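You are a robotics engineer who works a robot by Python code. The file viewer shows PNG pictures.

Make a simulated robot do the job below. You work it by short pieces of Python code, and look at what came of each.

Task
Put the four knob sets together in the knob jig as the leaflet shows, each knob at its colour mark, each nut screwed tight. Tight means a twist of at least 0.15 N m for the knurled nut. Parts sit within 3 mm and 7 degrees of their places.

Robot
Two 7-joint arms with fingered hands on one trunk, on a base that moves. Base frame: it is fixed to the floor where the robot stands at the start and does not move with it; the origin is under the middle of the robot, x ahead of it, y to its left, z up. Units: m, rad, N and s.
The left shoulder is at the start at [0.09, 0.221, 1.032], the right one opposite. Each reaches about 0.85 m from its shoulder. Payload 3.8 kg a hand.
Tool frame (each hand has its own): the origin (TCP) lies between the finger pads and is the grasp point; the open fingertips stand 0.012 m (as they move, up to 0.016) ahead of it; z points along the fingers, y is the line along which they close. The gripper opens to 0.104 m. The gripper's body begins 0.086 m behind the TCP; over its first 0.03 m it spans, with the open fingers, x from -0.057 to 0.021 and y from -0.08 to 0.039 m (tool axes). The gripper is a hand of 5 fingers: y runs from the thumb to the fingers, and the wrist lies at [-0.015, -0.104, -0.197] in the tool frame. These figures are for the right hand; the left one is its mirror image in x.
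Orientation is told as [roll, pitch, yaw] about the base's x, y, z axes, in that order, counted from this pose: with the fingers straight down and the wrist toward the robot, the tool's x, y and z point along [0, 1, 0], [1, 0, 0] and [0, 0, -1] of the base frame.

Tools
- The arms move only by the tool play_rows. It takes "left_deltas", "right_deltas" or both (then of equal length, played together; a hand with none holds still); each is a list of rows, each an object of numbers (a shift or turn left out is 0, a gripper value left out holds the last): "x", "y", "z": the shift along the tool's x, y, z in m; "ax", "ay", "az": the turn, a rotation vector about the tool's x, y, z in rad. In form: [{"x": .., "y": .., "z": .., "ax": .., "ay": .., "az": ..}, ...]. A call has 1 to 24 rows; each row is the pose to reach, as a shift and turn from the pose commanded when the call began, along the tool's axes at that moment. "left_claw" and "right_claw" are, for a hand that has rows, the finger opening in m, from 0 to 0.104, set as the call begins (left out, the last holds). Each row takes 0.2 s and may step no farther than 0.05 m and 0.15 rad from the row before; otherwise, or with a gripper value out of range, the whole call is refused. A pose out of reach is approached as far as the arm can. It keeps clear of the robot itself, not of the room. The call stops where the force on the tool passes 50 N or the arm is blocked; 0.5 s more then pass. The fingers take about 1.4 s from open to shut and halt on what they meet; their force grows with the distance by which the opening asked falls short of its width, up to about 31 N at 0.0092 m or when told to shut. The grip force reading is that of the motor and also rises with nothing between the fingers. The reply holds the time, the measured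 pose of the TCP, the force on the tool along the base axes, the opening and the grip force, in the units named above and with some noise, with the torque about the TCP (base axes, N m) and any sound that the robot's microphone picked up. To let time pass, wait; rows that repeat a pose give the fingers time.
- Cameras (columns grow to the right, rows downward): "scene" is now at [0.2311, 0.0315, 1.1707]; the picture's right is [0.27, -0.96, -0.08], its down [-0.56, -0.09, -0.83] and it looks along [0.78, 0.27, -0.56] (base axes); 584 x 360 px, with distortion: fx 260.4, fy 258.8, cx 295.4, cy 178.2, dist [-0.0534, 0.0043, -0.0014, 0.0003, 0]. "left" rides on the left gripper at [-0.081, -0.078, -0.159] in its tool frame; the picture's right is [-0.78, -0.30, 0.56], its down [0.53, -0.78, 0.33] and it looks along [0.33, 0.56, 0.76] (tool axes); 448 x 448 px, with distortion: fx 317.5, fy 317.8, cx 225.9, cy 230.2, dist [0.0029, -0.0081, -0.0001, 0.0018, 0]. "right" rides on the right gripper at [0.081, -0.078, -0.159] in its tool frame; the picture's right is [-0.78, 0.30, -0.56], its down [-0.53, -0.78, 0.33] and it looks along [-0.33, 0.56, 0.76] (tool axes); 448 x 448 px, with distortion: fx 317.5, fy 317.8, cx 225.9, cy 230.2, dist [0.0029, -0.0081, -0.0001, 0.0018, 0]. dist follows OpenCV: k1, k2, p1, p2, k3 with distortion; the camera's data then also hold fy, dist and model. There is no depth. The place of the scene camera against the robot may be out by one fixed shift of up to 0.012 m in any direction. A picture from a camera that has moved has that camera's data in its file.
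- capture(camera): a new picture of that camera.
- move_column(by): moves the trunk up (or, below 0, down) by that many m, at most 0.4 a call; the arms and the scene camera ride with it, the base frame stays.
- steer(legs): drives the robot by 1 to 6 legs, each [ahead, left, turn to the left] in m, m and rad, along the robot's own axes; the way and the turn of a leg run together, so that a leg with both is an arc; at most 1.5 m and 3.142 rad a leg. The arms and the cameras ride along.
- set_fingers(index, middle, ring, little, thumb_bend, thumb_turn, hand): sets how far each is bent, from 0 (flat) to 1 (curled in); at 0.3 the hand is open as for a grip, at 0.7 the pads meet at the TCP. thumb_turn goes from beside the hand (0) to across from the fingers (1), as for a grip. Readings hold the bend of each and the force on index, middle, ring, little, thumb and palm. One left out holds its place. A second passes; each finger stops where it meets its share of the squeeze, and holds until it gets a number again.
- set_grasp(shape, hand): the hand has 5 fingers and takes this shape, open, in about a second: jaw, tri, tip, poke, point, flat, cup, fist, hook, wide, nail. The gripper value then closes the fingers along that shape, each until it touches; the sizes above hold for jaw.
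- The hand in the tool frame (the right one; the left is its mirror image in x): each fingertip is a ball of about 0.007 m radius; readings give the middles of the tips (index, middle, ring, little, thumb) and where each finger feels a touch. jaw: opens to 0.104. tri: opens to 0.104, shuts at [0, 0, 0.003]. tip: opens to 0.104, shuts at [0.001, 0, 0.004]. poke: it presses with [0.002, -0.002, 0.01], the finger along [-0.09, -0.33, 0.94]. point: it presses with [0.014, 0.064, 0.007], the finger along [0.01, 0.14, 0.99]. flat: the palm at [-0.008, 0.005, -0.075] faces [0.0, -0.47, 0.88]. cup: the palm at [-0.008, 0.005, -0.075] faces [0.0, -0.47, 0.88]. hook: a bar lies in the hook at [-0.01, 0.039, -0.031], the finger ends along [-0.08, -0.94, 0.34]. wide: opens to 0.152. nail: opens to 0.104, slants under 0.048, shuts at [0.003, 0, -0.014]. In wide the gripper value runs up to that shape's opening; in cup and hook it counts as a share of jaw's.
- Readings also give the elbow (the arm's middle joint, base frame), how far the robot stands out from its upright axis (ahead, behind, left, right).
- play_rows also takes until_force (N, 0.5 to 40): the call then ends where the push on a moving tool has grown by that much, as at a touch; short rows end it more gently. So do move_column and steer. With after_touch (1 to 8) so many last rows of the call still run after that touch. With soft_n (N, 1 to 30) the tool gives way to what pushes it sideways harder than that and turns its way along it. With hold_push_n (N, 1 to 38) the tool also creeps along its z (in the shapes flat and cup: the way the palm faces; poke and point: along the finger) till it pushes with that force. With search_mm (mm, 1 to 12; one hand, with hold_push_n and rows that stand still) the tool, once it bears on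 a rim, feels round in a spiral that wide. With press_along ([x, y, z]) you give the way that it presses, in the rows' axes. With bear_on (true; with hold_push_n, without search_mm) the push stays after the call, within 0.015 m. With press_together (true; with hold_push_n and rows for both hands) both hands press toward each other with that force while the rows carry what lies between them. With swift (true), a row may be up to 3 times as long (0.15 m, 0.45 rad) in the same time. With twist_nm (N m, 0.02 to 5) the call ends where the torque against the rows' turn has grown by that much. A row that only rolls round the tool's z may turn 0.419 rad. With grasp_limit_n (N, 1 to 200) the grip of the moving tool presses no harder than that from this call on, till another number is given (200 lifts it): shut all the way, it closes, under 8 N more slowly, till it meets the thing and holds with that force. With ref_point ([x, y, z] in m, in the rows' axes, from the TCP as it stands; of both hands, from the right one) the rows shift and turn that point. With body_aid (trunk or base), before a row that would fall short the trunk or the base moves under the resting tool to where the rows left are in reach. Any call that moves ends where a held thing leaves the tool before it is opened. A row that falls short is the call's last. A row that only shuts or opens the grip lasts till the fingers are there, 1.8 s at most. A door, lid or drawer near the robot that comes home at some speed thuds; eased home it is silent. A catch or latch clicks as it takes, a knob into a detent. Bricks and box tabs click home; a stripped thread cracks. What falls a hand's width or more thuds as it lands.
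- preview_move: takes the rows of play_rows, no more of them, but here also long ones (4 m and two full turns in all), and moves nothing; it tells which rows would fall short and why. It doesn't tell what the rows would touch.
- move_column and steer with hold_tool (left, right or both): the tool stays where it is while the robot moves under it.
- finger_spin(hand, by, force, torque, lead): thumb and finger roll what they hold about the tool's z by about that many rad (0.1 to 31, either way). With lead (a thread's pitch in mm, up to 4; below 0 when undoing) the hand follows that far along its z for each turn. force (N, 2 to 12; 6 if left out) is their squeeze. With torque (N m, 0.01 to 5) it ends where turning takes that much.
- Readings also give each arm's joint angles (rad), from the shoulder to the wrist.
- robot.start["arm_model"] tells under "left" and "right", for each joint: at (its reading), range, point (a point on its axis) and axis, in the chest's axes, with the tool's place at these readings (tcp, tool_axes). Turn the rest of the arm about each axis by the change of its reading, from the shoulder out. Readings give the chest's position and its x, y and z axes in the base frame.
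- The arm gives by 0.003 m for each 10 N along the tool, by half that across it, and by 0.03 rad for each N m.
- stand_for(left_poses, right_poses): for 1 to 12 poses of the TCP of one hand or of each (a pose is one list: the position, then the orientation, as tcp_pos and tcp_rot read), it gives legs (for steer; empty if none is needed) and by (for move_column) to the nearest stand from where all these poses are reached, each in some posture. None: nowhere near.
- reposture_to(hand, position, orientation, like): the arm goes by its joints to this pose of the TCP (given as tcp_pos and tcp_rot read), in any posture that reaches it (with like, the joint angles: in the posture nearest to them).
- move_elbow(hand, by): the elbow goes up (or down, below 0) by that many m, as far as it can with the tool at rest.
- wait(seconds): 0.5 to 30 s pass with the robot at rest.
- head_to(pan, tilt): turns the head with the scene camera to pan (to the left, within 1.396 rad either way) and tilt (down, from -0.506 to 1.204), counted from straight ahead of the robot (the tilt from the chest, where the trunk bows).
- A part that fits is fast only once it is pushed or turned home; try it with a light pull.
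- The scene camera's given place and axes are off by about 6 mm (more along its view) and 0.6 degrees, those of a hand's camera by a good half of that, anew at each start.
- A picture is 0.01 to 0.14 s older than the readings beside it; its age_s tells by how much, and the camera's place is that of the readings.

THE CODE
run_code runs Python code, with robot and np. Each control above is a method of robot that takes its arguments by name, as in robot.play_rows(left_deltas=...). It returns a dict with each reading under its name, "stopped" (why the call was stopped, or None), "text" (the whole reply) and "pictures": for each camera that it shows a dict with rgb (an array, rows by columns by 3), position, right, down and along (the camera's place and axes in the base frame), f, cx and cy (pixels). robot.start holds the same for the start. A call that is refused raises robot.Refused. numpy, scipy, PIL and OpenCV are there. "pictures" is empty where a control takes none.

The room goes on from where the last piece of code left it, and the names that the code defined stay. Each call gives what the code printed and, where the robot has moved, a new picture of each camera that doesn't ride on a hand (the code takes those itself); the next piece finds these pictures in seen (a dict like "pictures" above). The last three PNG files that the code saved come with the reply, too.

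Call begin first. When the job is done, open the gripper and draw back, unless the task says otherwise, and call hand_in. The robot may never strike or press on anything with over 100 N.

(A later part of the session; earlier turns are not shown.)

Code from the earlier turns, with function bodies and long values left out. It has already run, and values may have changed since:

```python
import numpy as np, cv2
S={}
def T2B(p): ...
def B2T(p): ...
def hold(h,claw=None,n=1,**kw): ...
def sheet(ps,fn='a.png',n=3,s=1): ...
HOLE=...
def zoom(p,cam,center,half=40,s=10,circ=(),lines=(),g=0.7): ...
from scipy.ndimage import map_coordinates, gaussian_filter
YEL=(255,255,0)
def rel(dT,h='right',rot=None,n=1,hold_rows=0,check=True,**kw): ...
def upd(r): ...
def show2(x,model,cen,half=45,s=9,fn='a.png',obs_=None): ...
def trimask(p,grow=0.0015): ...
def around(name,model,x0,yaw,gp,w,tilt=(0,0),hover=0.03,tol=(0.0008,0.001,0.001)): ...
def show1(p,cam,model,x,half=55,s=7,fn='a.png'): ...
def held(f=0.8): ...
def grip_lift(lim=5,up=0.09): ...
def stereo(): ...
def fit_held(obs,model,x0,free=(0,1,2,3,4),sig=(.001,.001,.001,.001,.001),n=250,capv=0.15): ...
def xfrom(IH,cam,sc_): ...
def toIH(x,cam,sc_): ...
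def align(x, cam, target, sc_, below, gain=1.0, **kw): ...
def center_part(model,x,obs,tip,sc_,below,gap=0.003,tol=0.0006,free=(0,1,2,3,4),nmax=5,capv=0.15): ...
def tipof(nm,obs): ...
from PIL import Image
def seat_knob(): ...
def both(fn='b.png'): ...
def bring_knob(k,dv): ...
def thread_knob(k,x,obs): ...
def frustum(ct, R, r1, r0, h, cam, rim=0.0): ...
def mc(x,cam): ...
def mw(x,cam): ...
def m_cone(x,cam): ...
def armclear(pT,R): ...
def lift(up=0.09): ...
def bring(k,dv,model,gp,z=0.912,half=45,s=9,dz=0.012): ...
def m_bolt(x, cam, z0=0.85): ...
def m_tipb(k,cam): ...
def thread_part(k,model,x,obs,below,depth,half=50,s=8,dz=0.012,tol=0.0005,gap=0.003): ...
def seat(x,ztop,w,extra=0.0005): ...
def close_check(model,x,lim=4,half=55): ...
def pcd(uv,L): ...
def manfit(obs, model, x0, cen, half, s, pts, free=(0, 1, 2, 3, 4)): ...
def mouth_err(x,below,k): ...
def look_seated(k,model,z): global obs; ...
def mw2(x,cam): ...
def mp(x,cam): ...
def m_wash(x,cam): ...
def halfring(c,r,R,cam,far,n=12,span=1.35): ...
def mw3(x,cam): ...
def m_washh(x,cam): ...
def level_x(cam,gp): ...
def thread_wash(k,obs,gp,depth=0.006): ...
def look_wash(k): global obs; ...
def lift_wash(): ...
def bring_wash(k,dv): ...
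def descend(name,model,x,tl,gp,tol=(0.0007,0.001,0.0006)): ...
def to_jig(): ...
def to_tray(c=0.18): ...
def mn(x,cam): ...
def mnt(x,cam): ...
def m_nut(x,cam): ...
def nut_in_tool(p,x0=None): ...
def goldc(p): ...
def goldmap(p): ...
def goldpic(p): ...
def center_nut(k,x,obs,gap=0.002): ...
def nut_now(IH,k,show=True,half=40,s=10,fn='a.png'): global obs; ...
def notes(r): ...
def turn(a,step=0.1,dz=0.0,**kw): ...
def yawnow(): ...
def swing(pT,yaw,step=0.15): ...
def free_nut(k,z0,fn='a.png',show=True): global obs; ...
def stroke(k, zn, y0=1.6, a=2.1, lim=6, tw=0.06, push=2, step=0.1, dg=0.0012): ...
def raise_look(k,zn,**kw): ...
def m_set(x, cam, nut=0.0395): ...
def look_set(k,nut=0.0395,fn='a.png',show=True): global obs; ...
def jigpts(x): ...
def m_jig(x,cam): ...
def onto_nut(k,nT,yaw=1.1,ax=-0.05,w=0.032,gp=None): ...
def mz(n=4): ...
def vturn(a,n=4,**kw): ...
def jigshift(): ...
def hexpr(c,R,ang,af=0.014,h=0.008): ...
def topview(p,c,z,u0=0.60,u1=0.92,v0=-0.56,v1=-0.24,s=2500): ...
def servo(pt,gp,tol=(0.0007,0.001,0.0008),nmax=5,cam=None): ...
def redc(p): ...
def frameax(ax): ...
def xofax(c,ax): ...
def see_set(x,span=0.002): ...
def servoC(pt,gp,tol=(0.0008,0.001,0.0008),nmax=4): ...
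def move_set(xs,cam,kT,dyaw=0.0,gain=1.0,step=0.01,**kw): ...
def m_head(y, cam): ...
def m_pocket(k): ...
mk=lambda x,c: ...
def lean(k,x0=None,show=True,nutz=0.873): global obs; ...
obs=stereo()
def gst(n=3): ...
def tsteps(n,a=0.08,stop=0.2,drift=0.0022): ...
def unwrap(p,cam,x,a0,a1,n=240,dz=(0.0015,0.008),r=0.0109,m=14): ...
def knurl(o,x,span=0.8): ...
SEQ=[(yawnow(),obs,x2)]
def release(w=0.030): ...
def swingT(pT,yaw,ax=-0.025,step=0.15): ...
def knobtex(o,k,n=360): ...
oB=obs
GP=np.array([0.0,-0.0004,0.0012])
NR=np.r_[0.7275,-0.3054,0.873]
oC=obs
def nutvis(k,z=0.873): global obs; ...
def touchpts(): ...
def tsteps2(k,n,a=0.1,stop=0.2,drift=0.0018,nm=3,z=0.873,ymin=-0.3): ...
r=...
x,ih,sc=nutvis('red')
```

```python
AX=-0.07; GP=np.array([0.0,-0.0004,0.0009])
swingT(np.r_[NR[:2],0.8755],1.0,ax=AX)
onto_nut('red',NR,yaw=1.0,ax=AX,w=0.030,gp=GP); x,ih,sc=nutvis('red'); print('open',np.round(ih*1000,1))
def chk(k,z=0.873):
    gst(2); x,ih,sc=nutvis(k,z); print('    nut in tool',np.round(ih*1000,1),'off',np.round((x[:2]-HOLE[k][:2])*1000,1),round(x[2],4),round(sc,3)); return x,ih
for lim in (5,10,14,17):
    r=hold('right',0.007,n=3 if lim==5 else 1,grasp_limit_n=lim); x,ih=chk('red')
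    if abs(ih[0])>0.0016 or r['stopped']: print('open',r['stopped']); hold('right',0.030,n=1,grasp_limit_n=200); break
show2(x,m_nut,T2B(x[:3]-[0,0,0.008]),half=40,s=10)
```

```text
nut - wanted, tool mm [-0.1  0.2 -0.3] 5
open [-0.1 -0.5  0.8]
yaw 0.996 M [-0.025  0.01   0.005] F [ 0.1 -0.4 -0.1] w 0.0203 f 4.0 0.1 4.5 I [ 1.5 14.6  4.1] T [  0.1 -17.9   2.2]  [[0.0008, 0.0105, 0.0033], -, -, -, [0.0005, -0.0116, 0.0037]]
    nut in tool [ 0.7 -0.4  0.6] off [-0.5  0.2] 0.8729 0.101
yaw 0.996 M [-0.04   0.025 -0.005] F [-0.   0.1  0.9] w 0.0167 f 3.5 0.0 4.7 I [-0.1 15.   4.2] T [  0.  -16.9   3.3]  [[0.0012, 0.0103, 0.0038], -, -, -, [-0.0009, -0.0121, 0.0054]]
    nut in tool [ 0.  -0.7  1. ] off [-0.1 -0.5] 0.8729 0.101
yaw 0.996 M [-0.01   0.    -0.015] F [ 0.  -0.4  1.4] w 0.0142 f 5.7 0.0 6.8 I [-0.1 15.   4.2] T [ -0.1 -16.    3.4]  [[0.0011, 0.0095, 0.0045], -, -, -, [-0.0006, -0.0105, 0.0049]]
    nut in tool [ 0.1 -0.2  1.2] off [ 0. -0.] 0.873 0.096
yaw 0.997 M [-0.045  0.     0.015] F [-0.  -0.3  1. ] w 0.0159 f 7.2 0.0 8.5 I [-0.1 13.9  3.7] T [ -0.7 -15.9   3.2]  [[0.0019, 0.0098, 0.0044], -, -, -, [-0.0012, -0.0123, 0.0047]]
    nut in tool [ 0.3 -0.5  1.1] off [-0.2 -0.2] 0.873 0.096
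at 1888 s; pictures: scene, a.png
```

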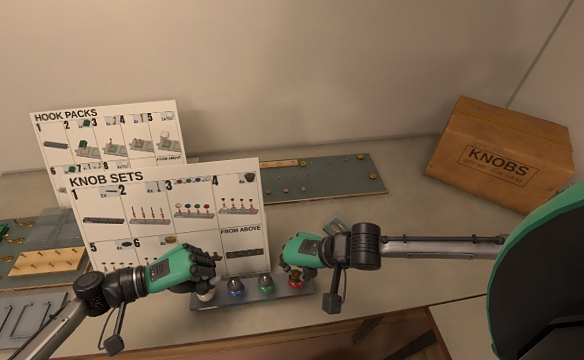

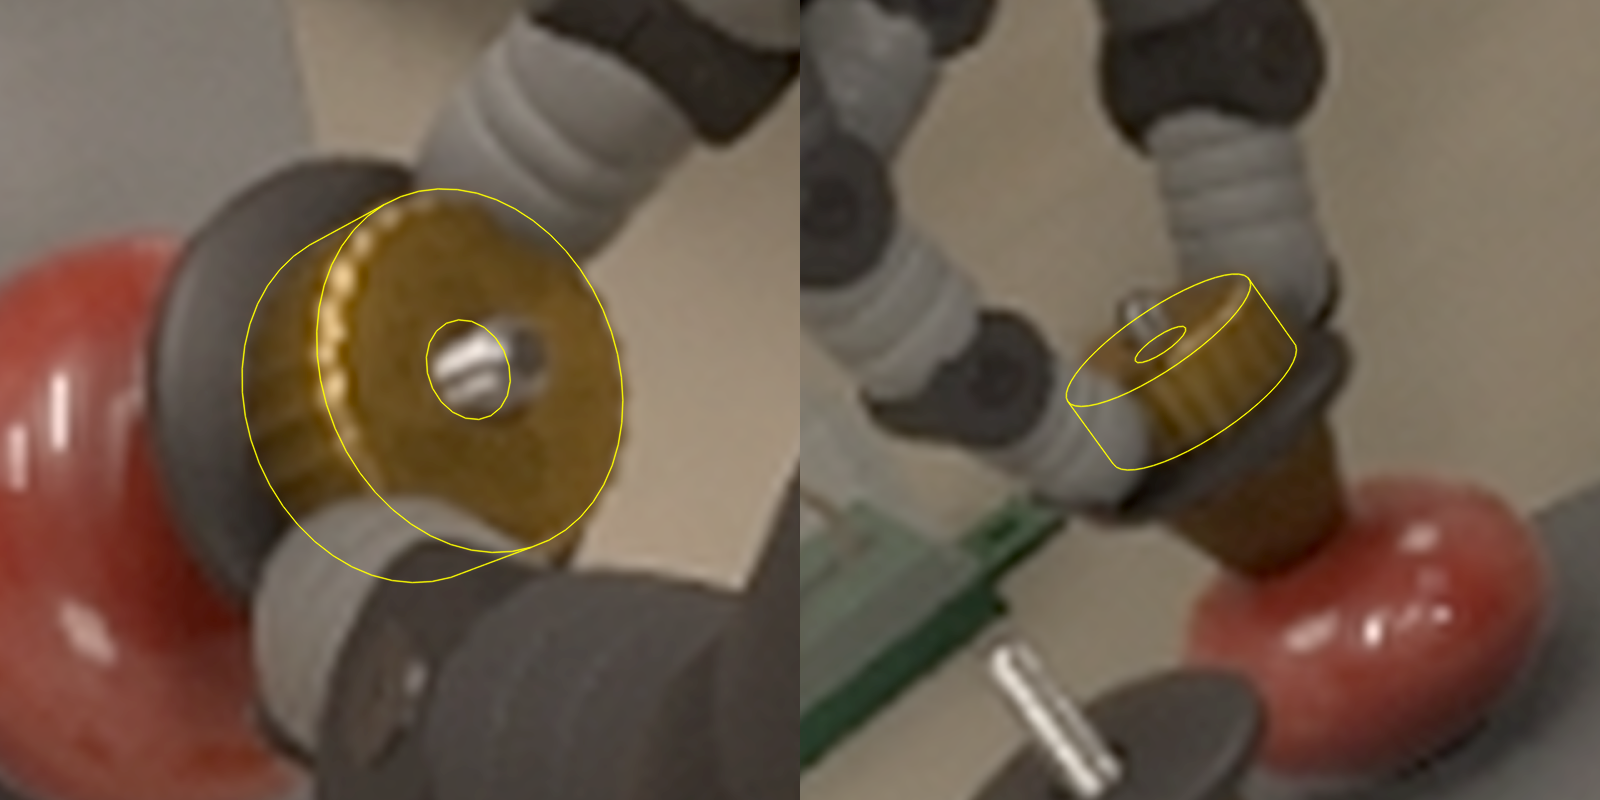

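```python
print(S['right_finger_force'],S['right_bend'])
for lim in (21,25,30):
    r=hold('right',0.007,n=1,grasp_limit_n=lim); print(lim,S['right_finger_force'],S['right_finger forces'],[l for l in notes(r) if 'joints allow' not in l]); x,ih=chk('red'); f=S['right_finger forces']
    if abs(ih[0])>0.0016 or r['stopped']: print('open',r['stopped']); hold('right',0.030,n=1,grasp_limit_n=200); break
    if min(f[0],f[4])>15: break
show2(x,m_nut,T2B(x[:3]-[0,0,0.008]),half=40,s=10)
```

```text
7.7 [0.64, 1.0, 1.0, 1.0, 0.64, 1.0]
21 9.3 [8.7, 0.0, 0.0, 0.0, 9.7, 0.1] []
yaw 0.997 M [-0.02   0.005  0.015] F [-0.4  0.   1.2] w 0.0157 f 8.5 0.0 9.5 I [-0.1 13.9  3.7] T [ -0.2 -15.8   3.2]  [[0.0013, 0.0092, 0.0042], -, -, -, [-0.0018, -0.0114, 0.0039]]
    nut in tool [ 0.2 -0.3  1. ] off [-0.1 -0.1] 0.873 0.099
25 11.0 [10.5, 0.0, 0.1, 0.1, 11.9, 0.0] []
yaw 0.998 M [-0.045  0.03   0.   ] F [ 0.2 -0.7  0.8] w 0.0176 f 10.4 0.1 12.0 I [ 0.8 13.6  4.2] T [ -0.2 -15.8   3.2]  [[0.0021, 0.0092, 0.0037], -, -, -, [-0.0008, -0.0125, 0.0035]]
    nut in tool [ 1.3 -0.2  0.8] off [-0.8  0.4] 0.873 0.099
30 13.4 [11.6, 0.0, 0.0, 0.0, 13.1, 0.1] []
yaw 0.998 M [-0.065  0.015 -0.025] F [-0.  -0.4  0.8] w 0.0155 f 11.7 0.0 13.1 I [ 0.8 15.1  4.1] T [  0.  -15.    3.2]  [[0.0011, 0.0098, 0.0035], -, -, -, [0.001, -0.0114, 0.0038]]
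    nut in tool [0.4 0.2 1. ] off [0.1 0.4] 0.873 0.094
at 1894 s; pictures: scene, a.png
```

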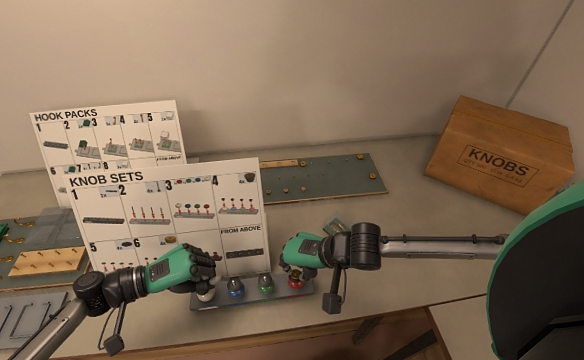

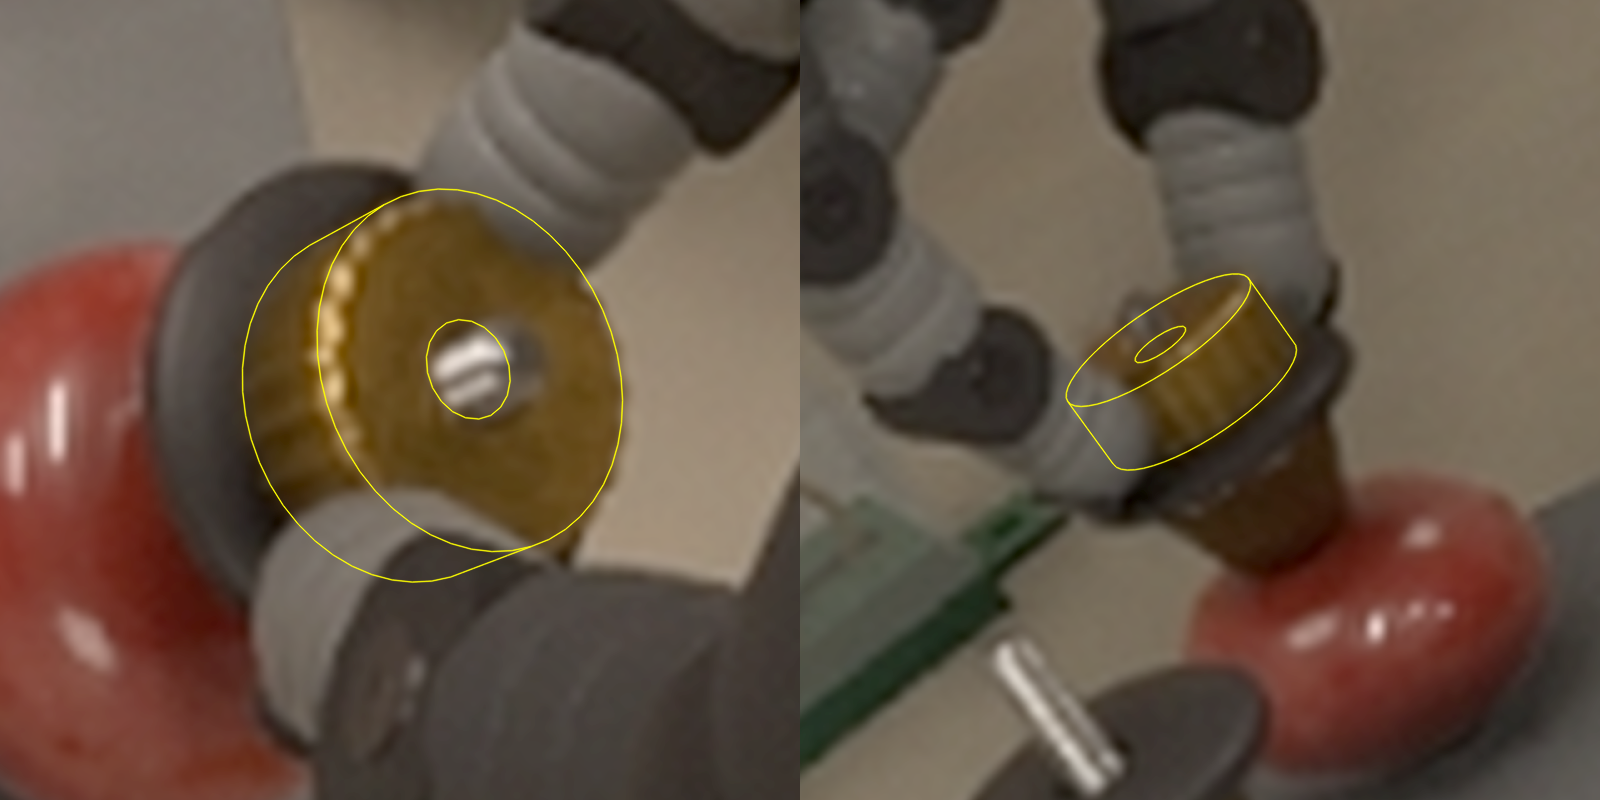

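```python
for lim in (38,45):
    r=hold('right',None,n=1,grasp_limit_n=lim); print(lim,S['right_finger_force'],S['right_finger forces'],[l for l in notes(r) if 'joints allow' not in l]); x,ih=chk('red'); f=S['right_finger forces']
    if abs(ih[0])>0.0018 or r['stopped']: print('open',r['stopped']); hold('right',0.030,n=1,grasp_limit_n=200); break
    if min(f[0],f[4])>17: break
show2(x,m_nut,T2B(x[:3]-[0,0,0.008]),half=40,s=10)
```

```text
38 13.4 [11.8, 0.0, 0.1, 0.0, 13.1, 0.1] []
yaw 0.998 M [-0.04   0.02   0.005] F [-0.1 -0.6  0.8] w 0.0155 f 11.8 0.1 13.1 I [ 0.8 15.1  4.1] T [  0.  -15.    3.2]  [[0.0009, 0.0093, 0.0045], -, -, -, [-0.0003, -0.011, 0.0036]]
    nut in tool [0.5 0.2 1. ] off [-0.   0.4] 0.873 0.093
45 13.0 [11.7, 0.0, 0.0, 0.0, 13.1, 0.0] []
yaw 0.998 M [-0.03  -0.005 -0.005] F [ 0.4 -0.9  1.1] w 0.0155 f 11.7 0.1 13.2 I [ 0.8 15.1  4.1] T [  0.  -15.    3.2]  [[0.001, 0.01, 0.0043], -, -, -, [0.0, -0.0109, 0.0044]]
    nut in tool [0.4 0.2 1. ] off [0.1 0.3] 0.8729 0.094
at 1898 s; pictures: scene, a.png
```

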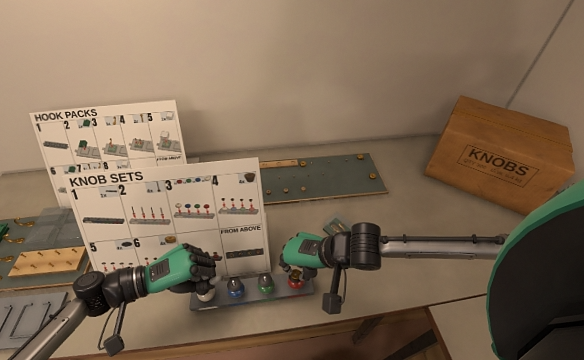

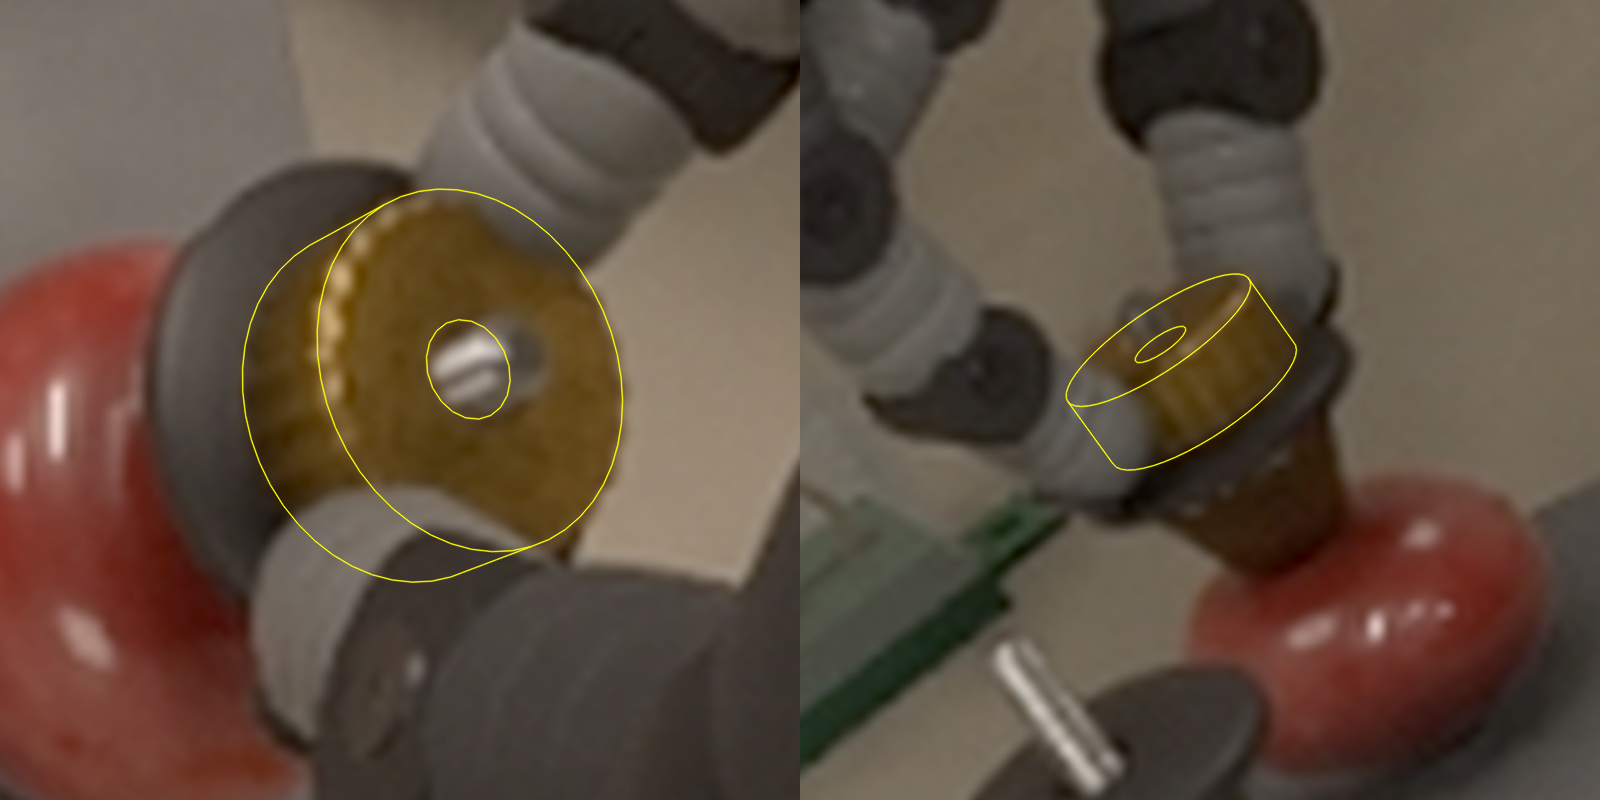

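```python
def kphase(o,x,N=24,a0=None,span=0.7):
    p,cam,_=o; d=B2T(cam['position'])-x[:3]; ac=np.arctan2(d[1],d[0]) if a0 is None else a0
    A,I=unwrap(p,cam,x,ac-span,ac+span); s=I.mean(0); s=s/gaussian_filter(s,22)-1; z=(s*np.hanning(len(s))*np.exp(1j*N*A)).sum()
    return np.angle(z)/N,abs(z)
def tsteps3(k,n,a=0.06,stop=0.2,drift=0.0018,nm=3,z=0.873,ymin=-0.3):
    global SEQ
    x,ih,sc=nutvis(k,z); SEQ=[(yawnow(),obs,x,0)]; ih0=ih[0]
    for i in range(n):
        if yawnow()-a<ymin: return 'range'
        r=vturn(a,n=2); M,F=mz(nm); f=S['right_finger forces']; x,ih,sc=nutvis(k,z); tp=touchpts(); SEQ.append((yawnow(),obs,x,M[2])); T=S['right_fingertips']
        print('yaw %.2f Mz %.3f'%(yawnow(),M[2]),'Mxy',M[:2],'F',F,'f',f[0],f[4],'nut',np.round(ih*1000,1),round(x[2],4),'tx',round(T[0][0]*1000,1),round(T[4][0]*1000,1),'tz',[round(t[2]*1000,1) if t else None for t in (tp[0],tp[4])],'ph %.3f %.1f'%kphase(obs[1],x,a0=np.pi/2+0.55),r['stopped'] or '',[l for l in notes(r) if 'joints allow' not in l] or '')
        if r['stopped']: return 'stopped'
        if M[2]>=stop: return 'torque'
        if min(f[0],f[4])<2: return 'weak'
        if abs(ih[0])>drift or sc<0.075: return 'drift'
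    return 'n'
def strips(fn='a.png'):
    xm=np.mean([s[2] for s in SEQ],0); rows=[]
    for y,o,x,m in SEQ:
        rr=[]
        for j,(a0,a1) in enumerate(((y+np.pi/2-0.4,y+np.pi/2+1.0),(np.pi/2-0.3,np.pi/2+1.3))):
            A,I=unwrap(o[j][0],o[j][1],x,a0,a1,dz=(0.001,0.007)); I=I/gaussian_filter(I,(3,22))-1; rr.append(I)
        rows.append(np.hstack([rr[0],np.zeros((14,10)),rr[1]]))
    im=np.clip(128+np.vstack(rows)*700,0,255); Image.fromarray(im.astype(np.uint8)).resize((1470,70*len(rows))).save(fn)
hold('right',None,n=1,grasp_limit_n=30)
res=tsteps3('red',8,a=0.06,stop=0.18,drift=0.0022); print(res)
rel([0,0,0.0005],n=2); hold('right',0.030,n=1,grasp_limit_n=200); strips(); chk('red')
```

```text
yaw 0.94 Mz 0.003 Mxy [-0.07   0.023] F [-0.1 -1.4  0.9] f 12.3 15.1 nut [-0.  -0.4  1. ] 0.873 tx 0.2 -1.8 tz [3.0, 3.9] ph -0.120 3.2  
yaw 0.88 Mz 0.003 Mxy [-0.04  0.02] F [-0.1 -0.7  0.9] f 12.4 14.6 nut [ 0.4 -0.5  1.2] 0.8729 tx 0.2 0.1 tz [3.0, 3.9] ph 0.055 3.2  
yaw 0.82 Mz 0.013 Mxy [-0.03  0.  ] F [ 0.  -1.   0.9] f 11.2 13.3 nut [0.5 0.3 1.2] 0.873 tx 0.8 0.2 tz [4.2, 3.7] ph 0.046 3.0  
yaw 0.76 Mz 0.053 Mxy [-0.043  0.023] F [-0.1 -1.2  0.8] f 11.3 13.7 nut [0.5 0.2 1.1] 0.873 tx -0.1 -0.7 tz [4.2, 2.8] ph 0.040 2.0  
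yaw 0.70 Mz 0.047 Mxy [-0.023  0.037] F [-0.  -0.8  0.8] f 23.2 24.9 nut [ 0.  -0.4  1. ] 0.8729 tx -0.3 0.8 tz [3.4, 2.7] ph -0.015 2.5  
yaw 0.64 Mz 0.073 Mxy [-0.01   0.013] F [-0.3 -0.7  0.7] f 23.5 24.2 nut [ 0.4 -0.   1. ] 0.873 tx 1.6 -1.2 tz [3.9, 3.0] ph -0.027 2.1  
yaw 0.58 Mz 0.127 Mxy [-0.03  0.02] F [-0.2 -1.3  0.2] f 23.5 25.0 nut [ 0.1 -0.4  0.9] 0.873 tx 1.6 0.0 tz [2.7, 2.7] ph -0.098 2.4  
yaw 0.53 Mz 0.133 Mxy [-0.017  0.003] F [ 0.3 -0.7  0.6] f 24.0 24.8 nut [ 0.4 -0.1  0.9] 0.873 tx 1.6 0.4 tz [2.8, 2.8] ph -0.124 1.7  
n
yaw 0.523 M [-0.015  0.     0.   ] F [ 0.2  0.2 -0.3] w 0.0307 f 0.0 0.0 0.1 I [ 0.4 22.2  4.2] T [  0.5 -22.8   3.6] 
    nut in tool [-0.3 -0.7  1.5] off [ 0.1 -0. ] 0.8729 0.138
at 1925 s; pictures: scene, a.png
```

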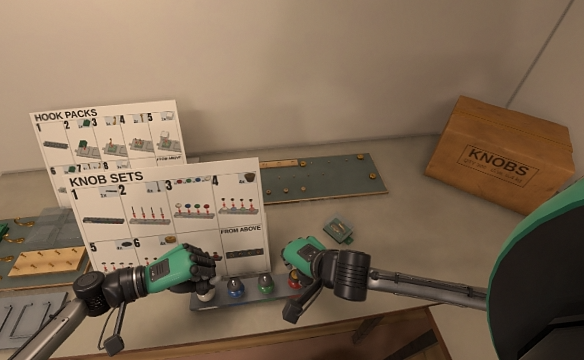

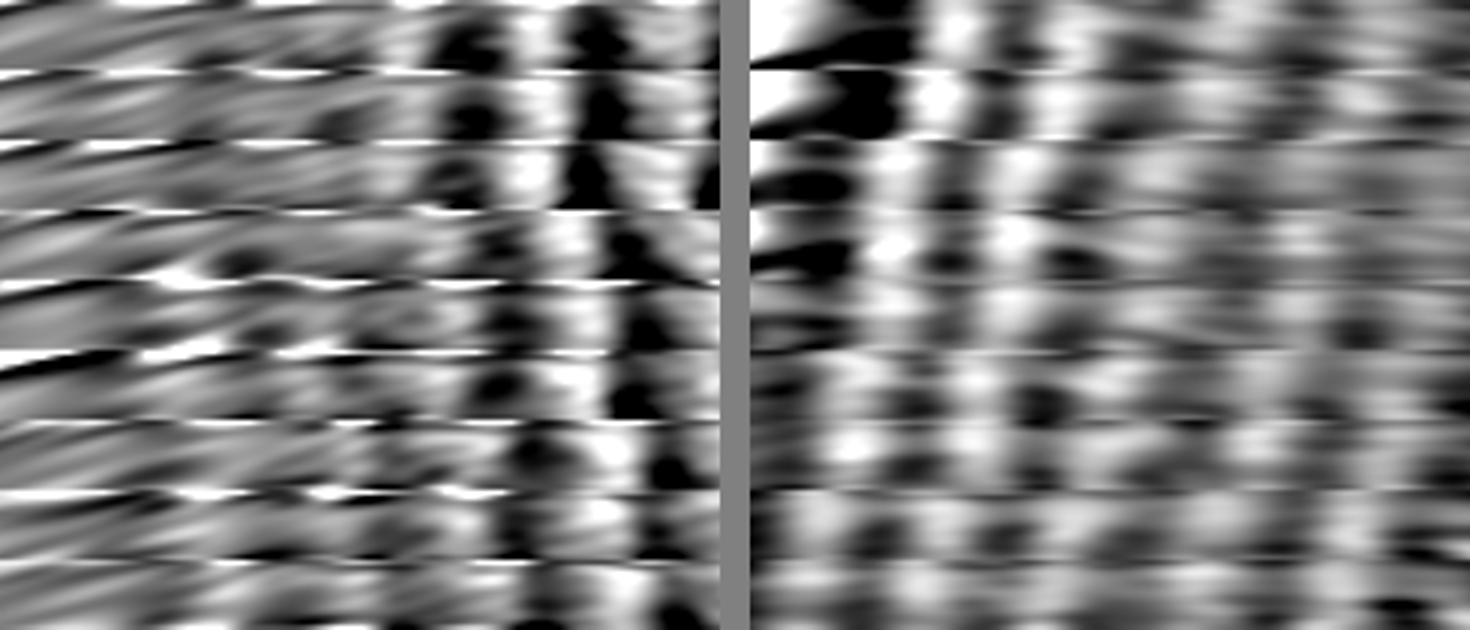

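```python
def firm(k,nT,yaw,lims=(5,14,30),ask=0.007,ax=-0.055,gz=0.0011):
    swingT(np.r_[nT[:2],nT[2]+0.0025],yaw,ax=ax)
    onto_nut(k,nT,yaw=yaw,ax=ax,w=0.030,gp=np.array([0.0,-0.0004,gz]))
    for lim in lims:
        r=hold('right',ask if lim==lims[0] else None,n=3 if lim==lims[0] else 1,grasp_limit_n=lim); x,ih=chk(k,nT[2])
        if abs(ih[0])>0.0016 or r['stopped']: print('open',r['stopped']); hold('right',0.030,n=1,grasp_limit_n=200); return False
    return True
if firm('red',NR,1.15,lims=(5,14,24)):
    res=tsteps3('red',14,a=0.07,stop=0.195,drift=0.002); print(res)
    if res=='torque': print(mz(8))
    rel([0,0,0.0005],n=2); hold('right',0.030,n=1,grasp_limit_n=200); strips(); chk('red')
```

```text
nut - wanted, tool mm [-0.   0.1  0.2] 0
yaw 1.15 M [0.005 0.    0.005] F [-0.1 -0.1 -0.4] w 0.0187 f 4.1 0.0 4.5 I [ 1.9 15.5  4.2] T [  0.2 -16.7   2.7]  [[-0.0008, 0.0112, 0.0037], -, -, -, [0.002, -0.0114, 0.0028]]
    nut in tool [0.3 0.2 0.9] off [0.4 0.4] 0.8732 0.102
yaw 1.149 M [ 0.015 -0.02   0.025] F [-0.2 -0.5  0.2] w 0.0182 f 11.8 0.1 12.5 I [ 0.2 14.6  4. ] T [  0.1 -16.6   3.3]  [[0.0006, 0.0115, 0.0039], -, -, -, [0.002, -0.0111, 0.0043]]
    nut in tool [0.3 0.3 0.9] off [0.3 0.5] 0.8731 0.102
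yaw 1.148 M [-0.005  0.01   0.055] F [-0.1 -0.7  0.1] w 0.0157 f 21.2 0.0 21.8 I [ 0.5 13.8  3.7] T [ -0.5 -14.9   3.1]  [[0.0001, 0.0108, 0.003], -, -, -, [0.0008, -0.0112, 0.0029]]
    nut in tool [-0.3  0.   1.2] off [ 0.5 -0. ] 0.8728 0.098
yaw 1.08 Mz 0.090 Mxy [-0.037  0.   ] F [-1.2 -0.9  0.4] f 23.1 24.0 nut [0.3 0.3 0.7] 0.8732 tx -0.3 0.1 tz [4.7, 2.7] ph -0.125 4.7  
yaw 1.01 Mz 0.127 Mxy [0.003 0.   ] F [-0.7 -0.5 -0. ] f 22.9 23.6 nut [-0.   0.5  1. ] 0.8731 tx -0.3 -0.3 tz [3.8, 3.0] ph 0.116 4.1  
yaw 0.94 Mz 0.087 Mxy [ 0.01  -0.007] F [ 1.5 -1.5  1.1] f 21.7 21.3 nut [4.3 0.4 0.5] 0.8741 tx 0.1 1.3 tz [4.6, 2.9] ph -0.101 1.1  
drift
yaw 0.936 M [ 0.    -0.005 -0.01 ] F [ 0.  -0.4  0.2] w 0.0297 f 0.0 0.0 0.1 I [ 0.  22.4  4.7] T [  0.7 -23.3   3. ] 
    nut in tool [ 0.7 -0.7  1.2] off [ 0.1 -0.2] 0.8729 0.132
at 1947 s; pictures: scene, a.png
```

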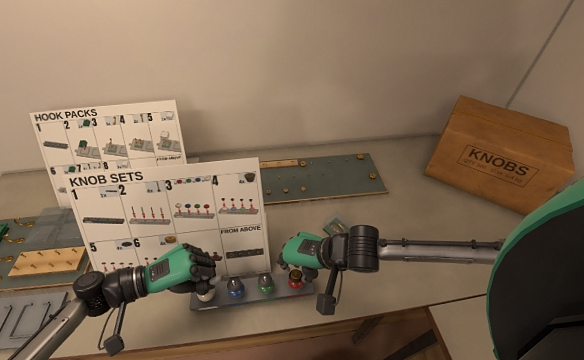

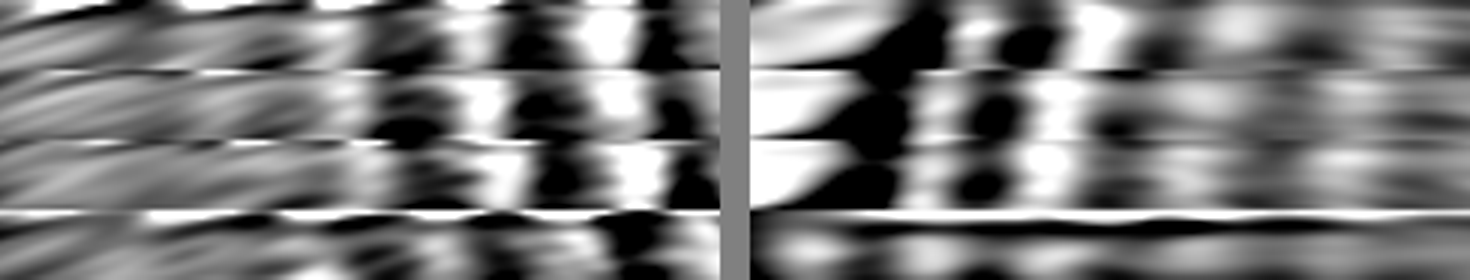

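```python
cen=T2B([*HOLE['red'][:2],0.848])
ax_=[(np.array([T2B(np.r_[HOLE['red'][:2],0.821]),T2B(np.r_[HOLE['red'][:2],0.877])]),(0,255,255))]
x0=np.r_[HOLE['red'][:2],0.834,0,0]
sheet([zoom(o[j][0],o[j][1],cen,half=(75,45)[j],s=(4,6.667)[j],lines=ax_+[(L,YEL) for L in m_set(x0,o[j][1])[:1]]) for j in (0,1) for y,o,x,m in (SEQ[0],SEQ[2],SEQ[3])],'a.png',n=3)
```

```text
at 1947 s; pictures: a.png
```

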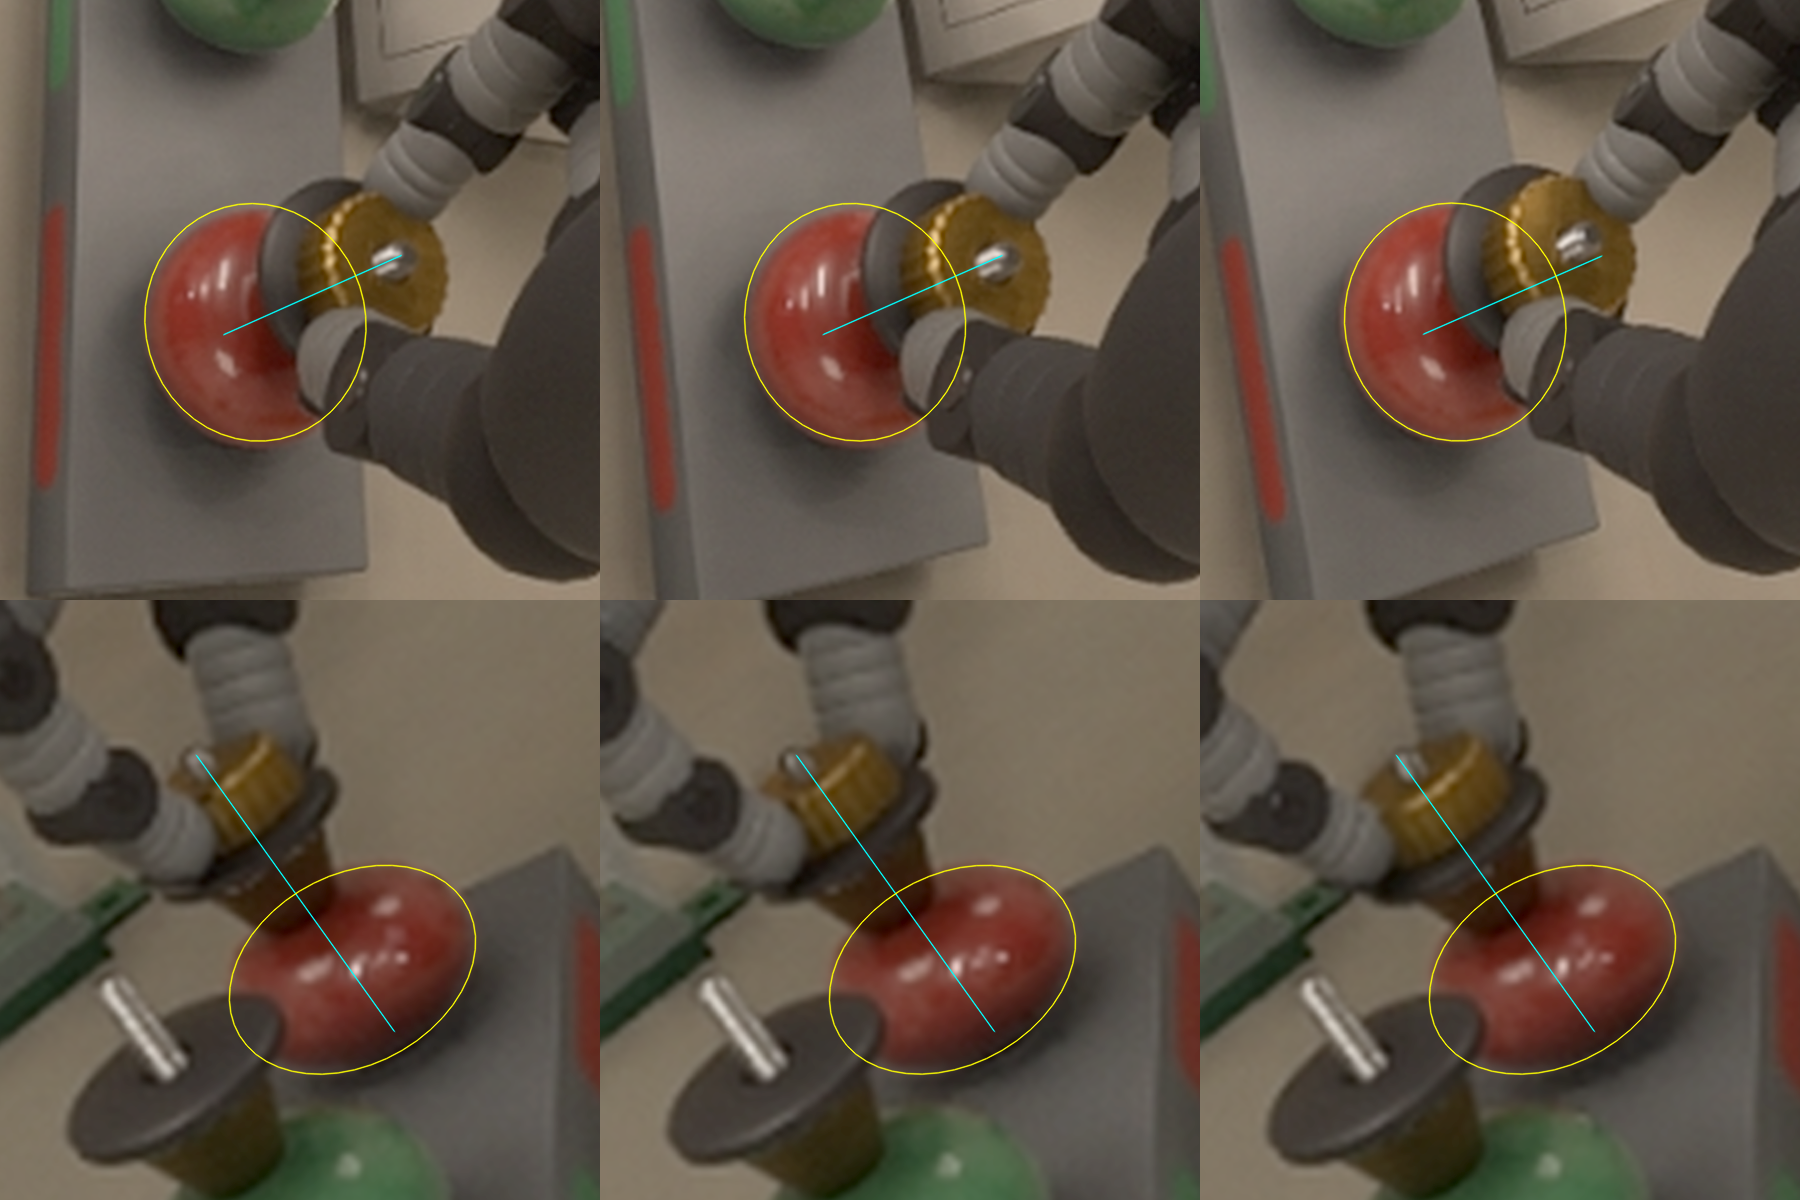

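```python
swingT(np.r_[NR[:2],0.8755],1.5); x2=free_nut('red',0.873,show=False); oD=obs
Image.fromarray(np.vstack([knobtex(o,'red')[:,:150] for o in (oB[0],oC[0],oD[0],SEQ[0][1][0],SEQ[2][1][0],SEQ[3][1][0])])).resize((1200,1500),Image.LANCZOS).save('a.png')
print(jigshift()[0])
sheet([zoom(o[0][0],o[0][1],T2B([*HOLE['red'][:2],0.84]),half=55,s=5.4,g=0.55) for o in (oB,oC,oD)],'b.png',n=3)
```

```text
free nut [ 0.7275 -0.3057  0.8727] sc 0.125 in tool [-0.1  0.2  4.1]
[-0.1  0.3 -0.1]
at 1949 s; pictures: scene, a.png, b.png
```

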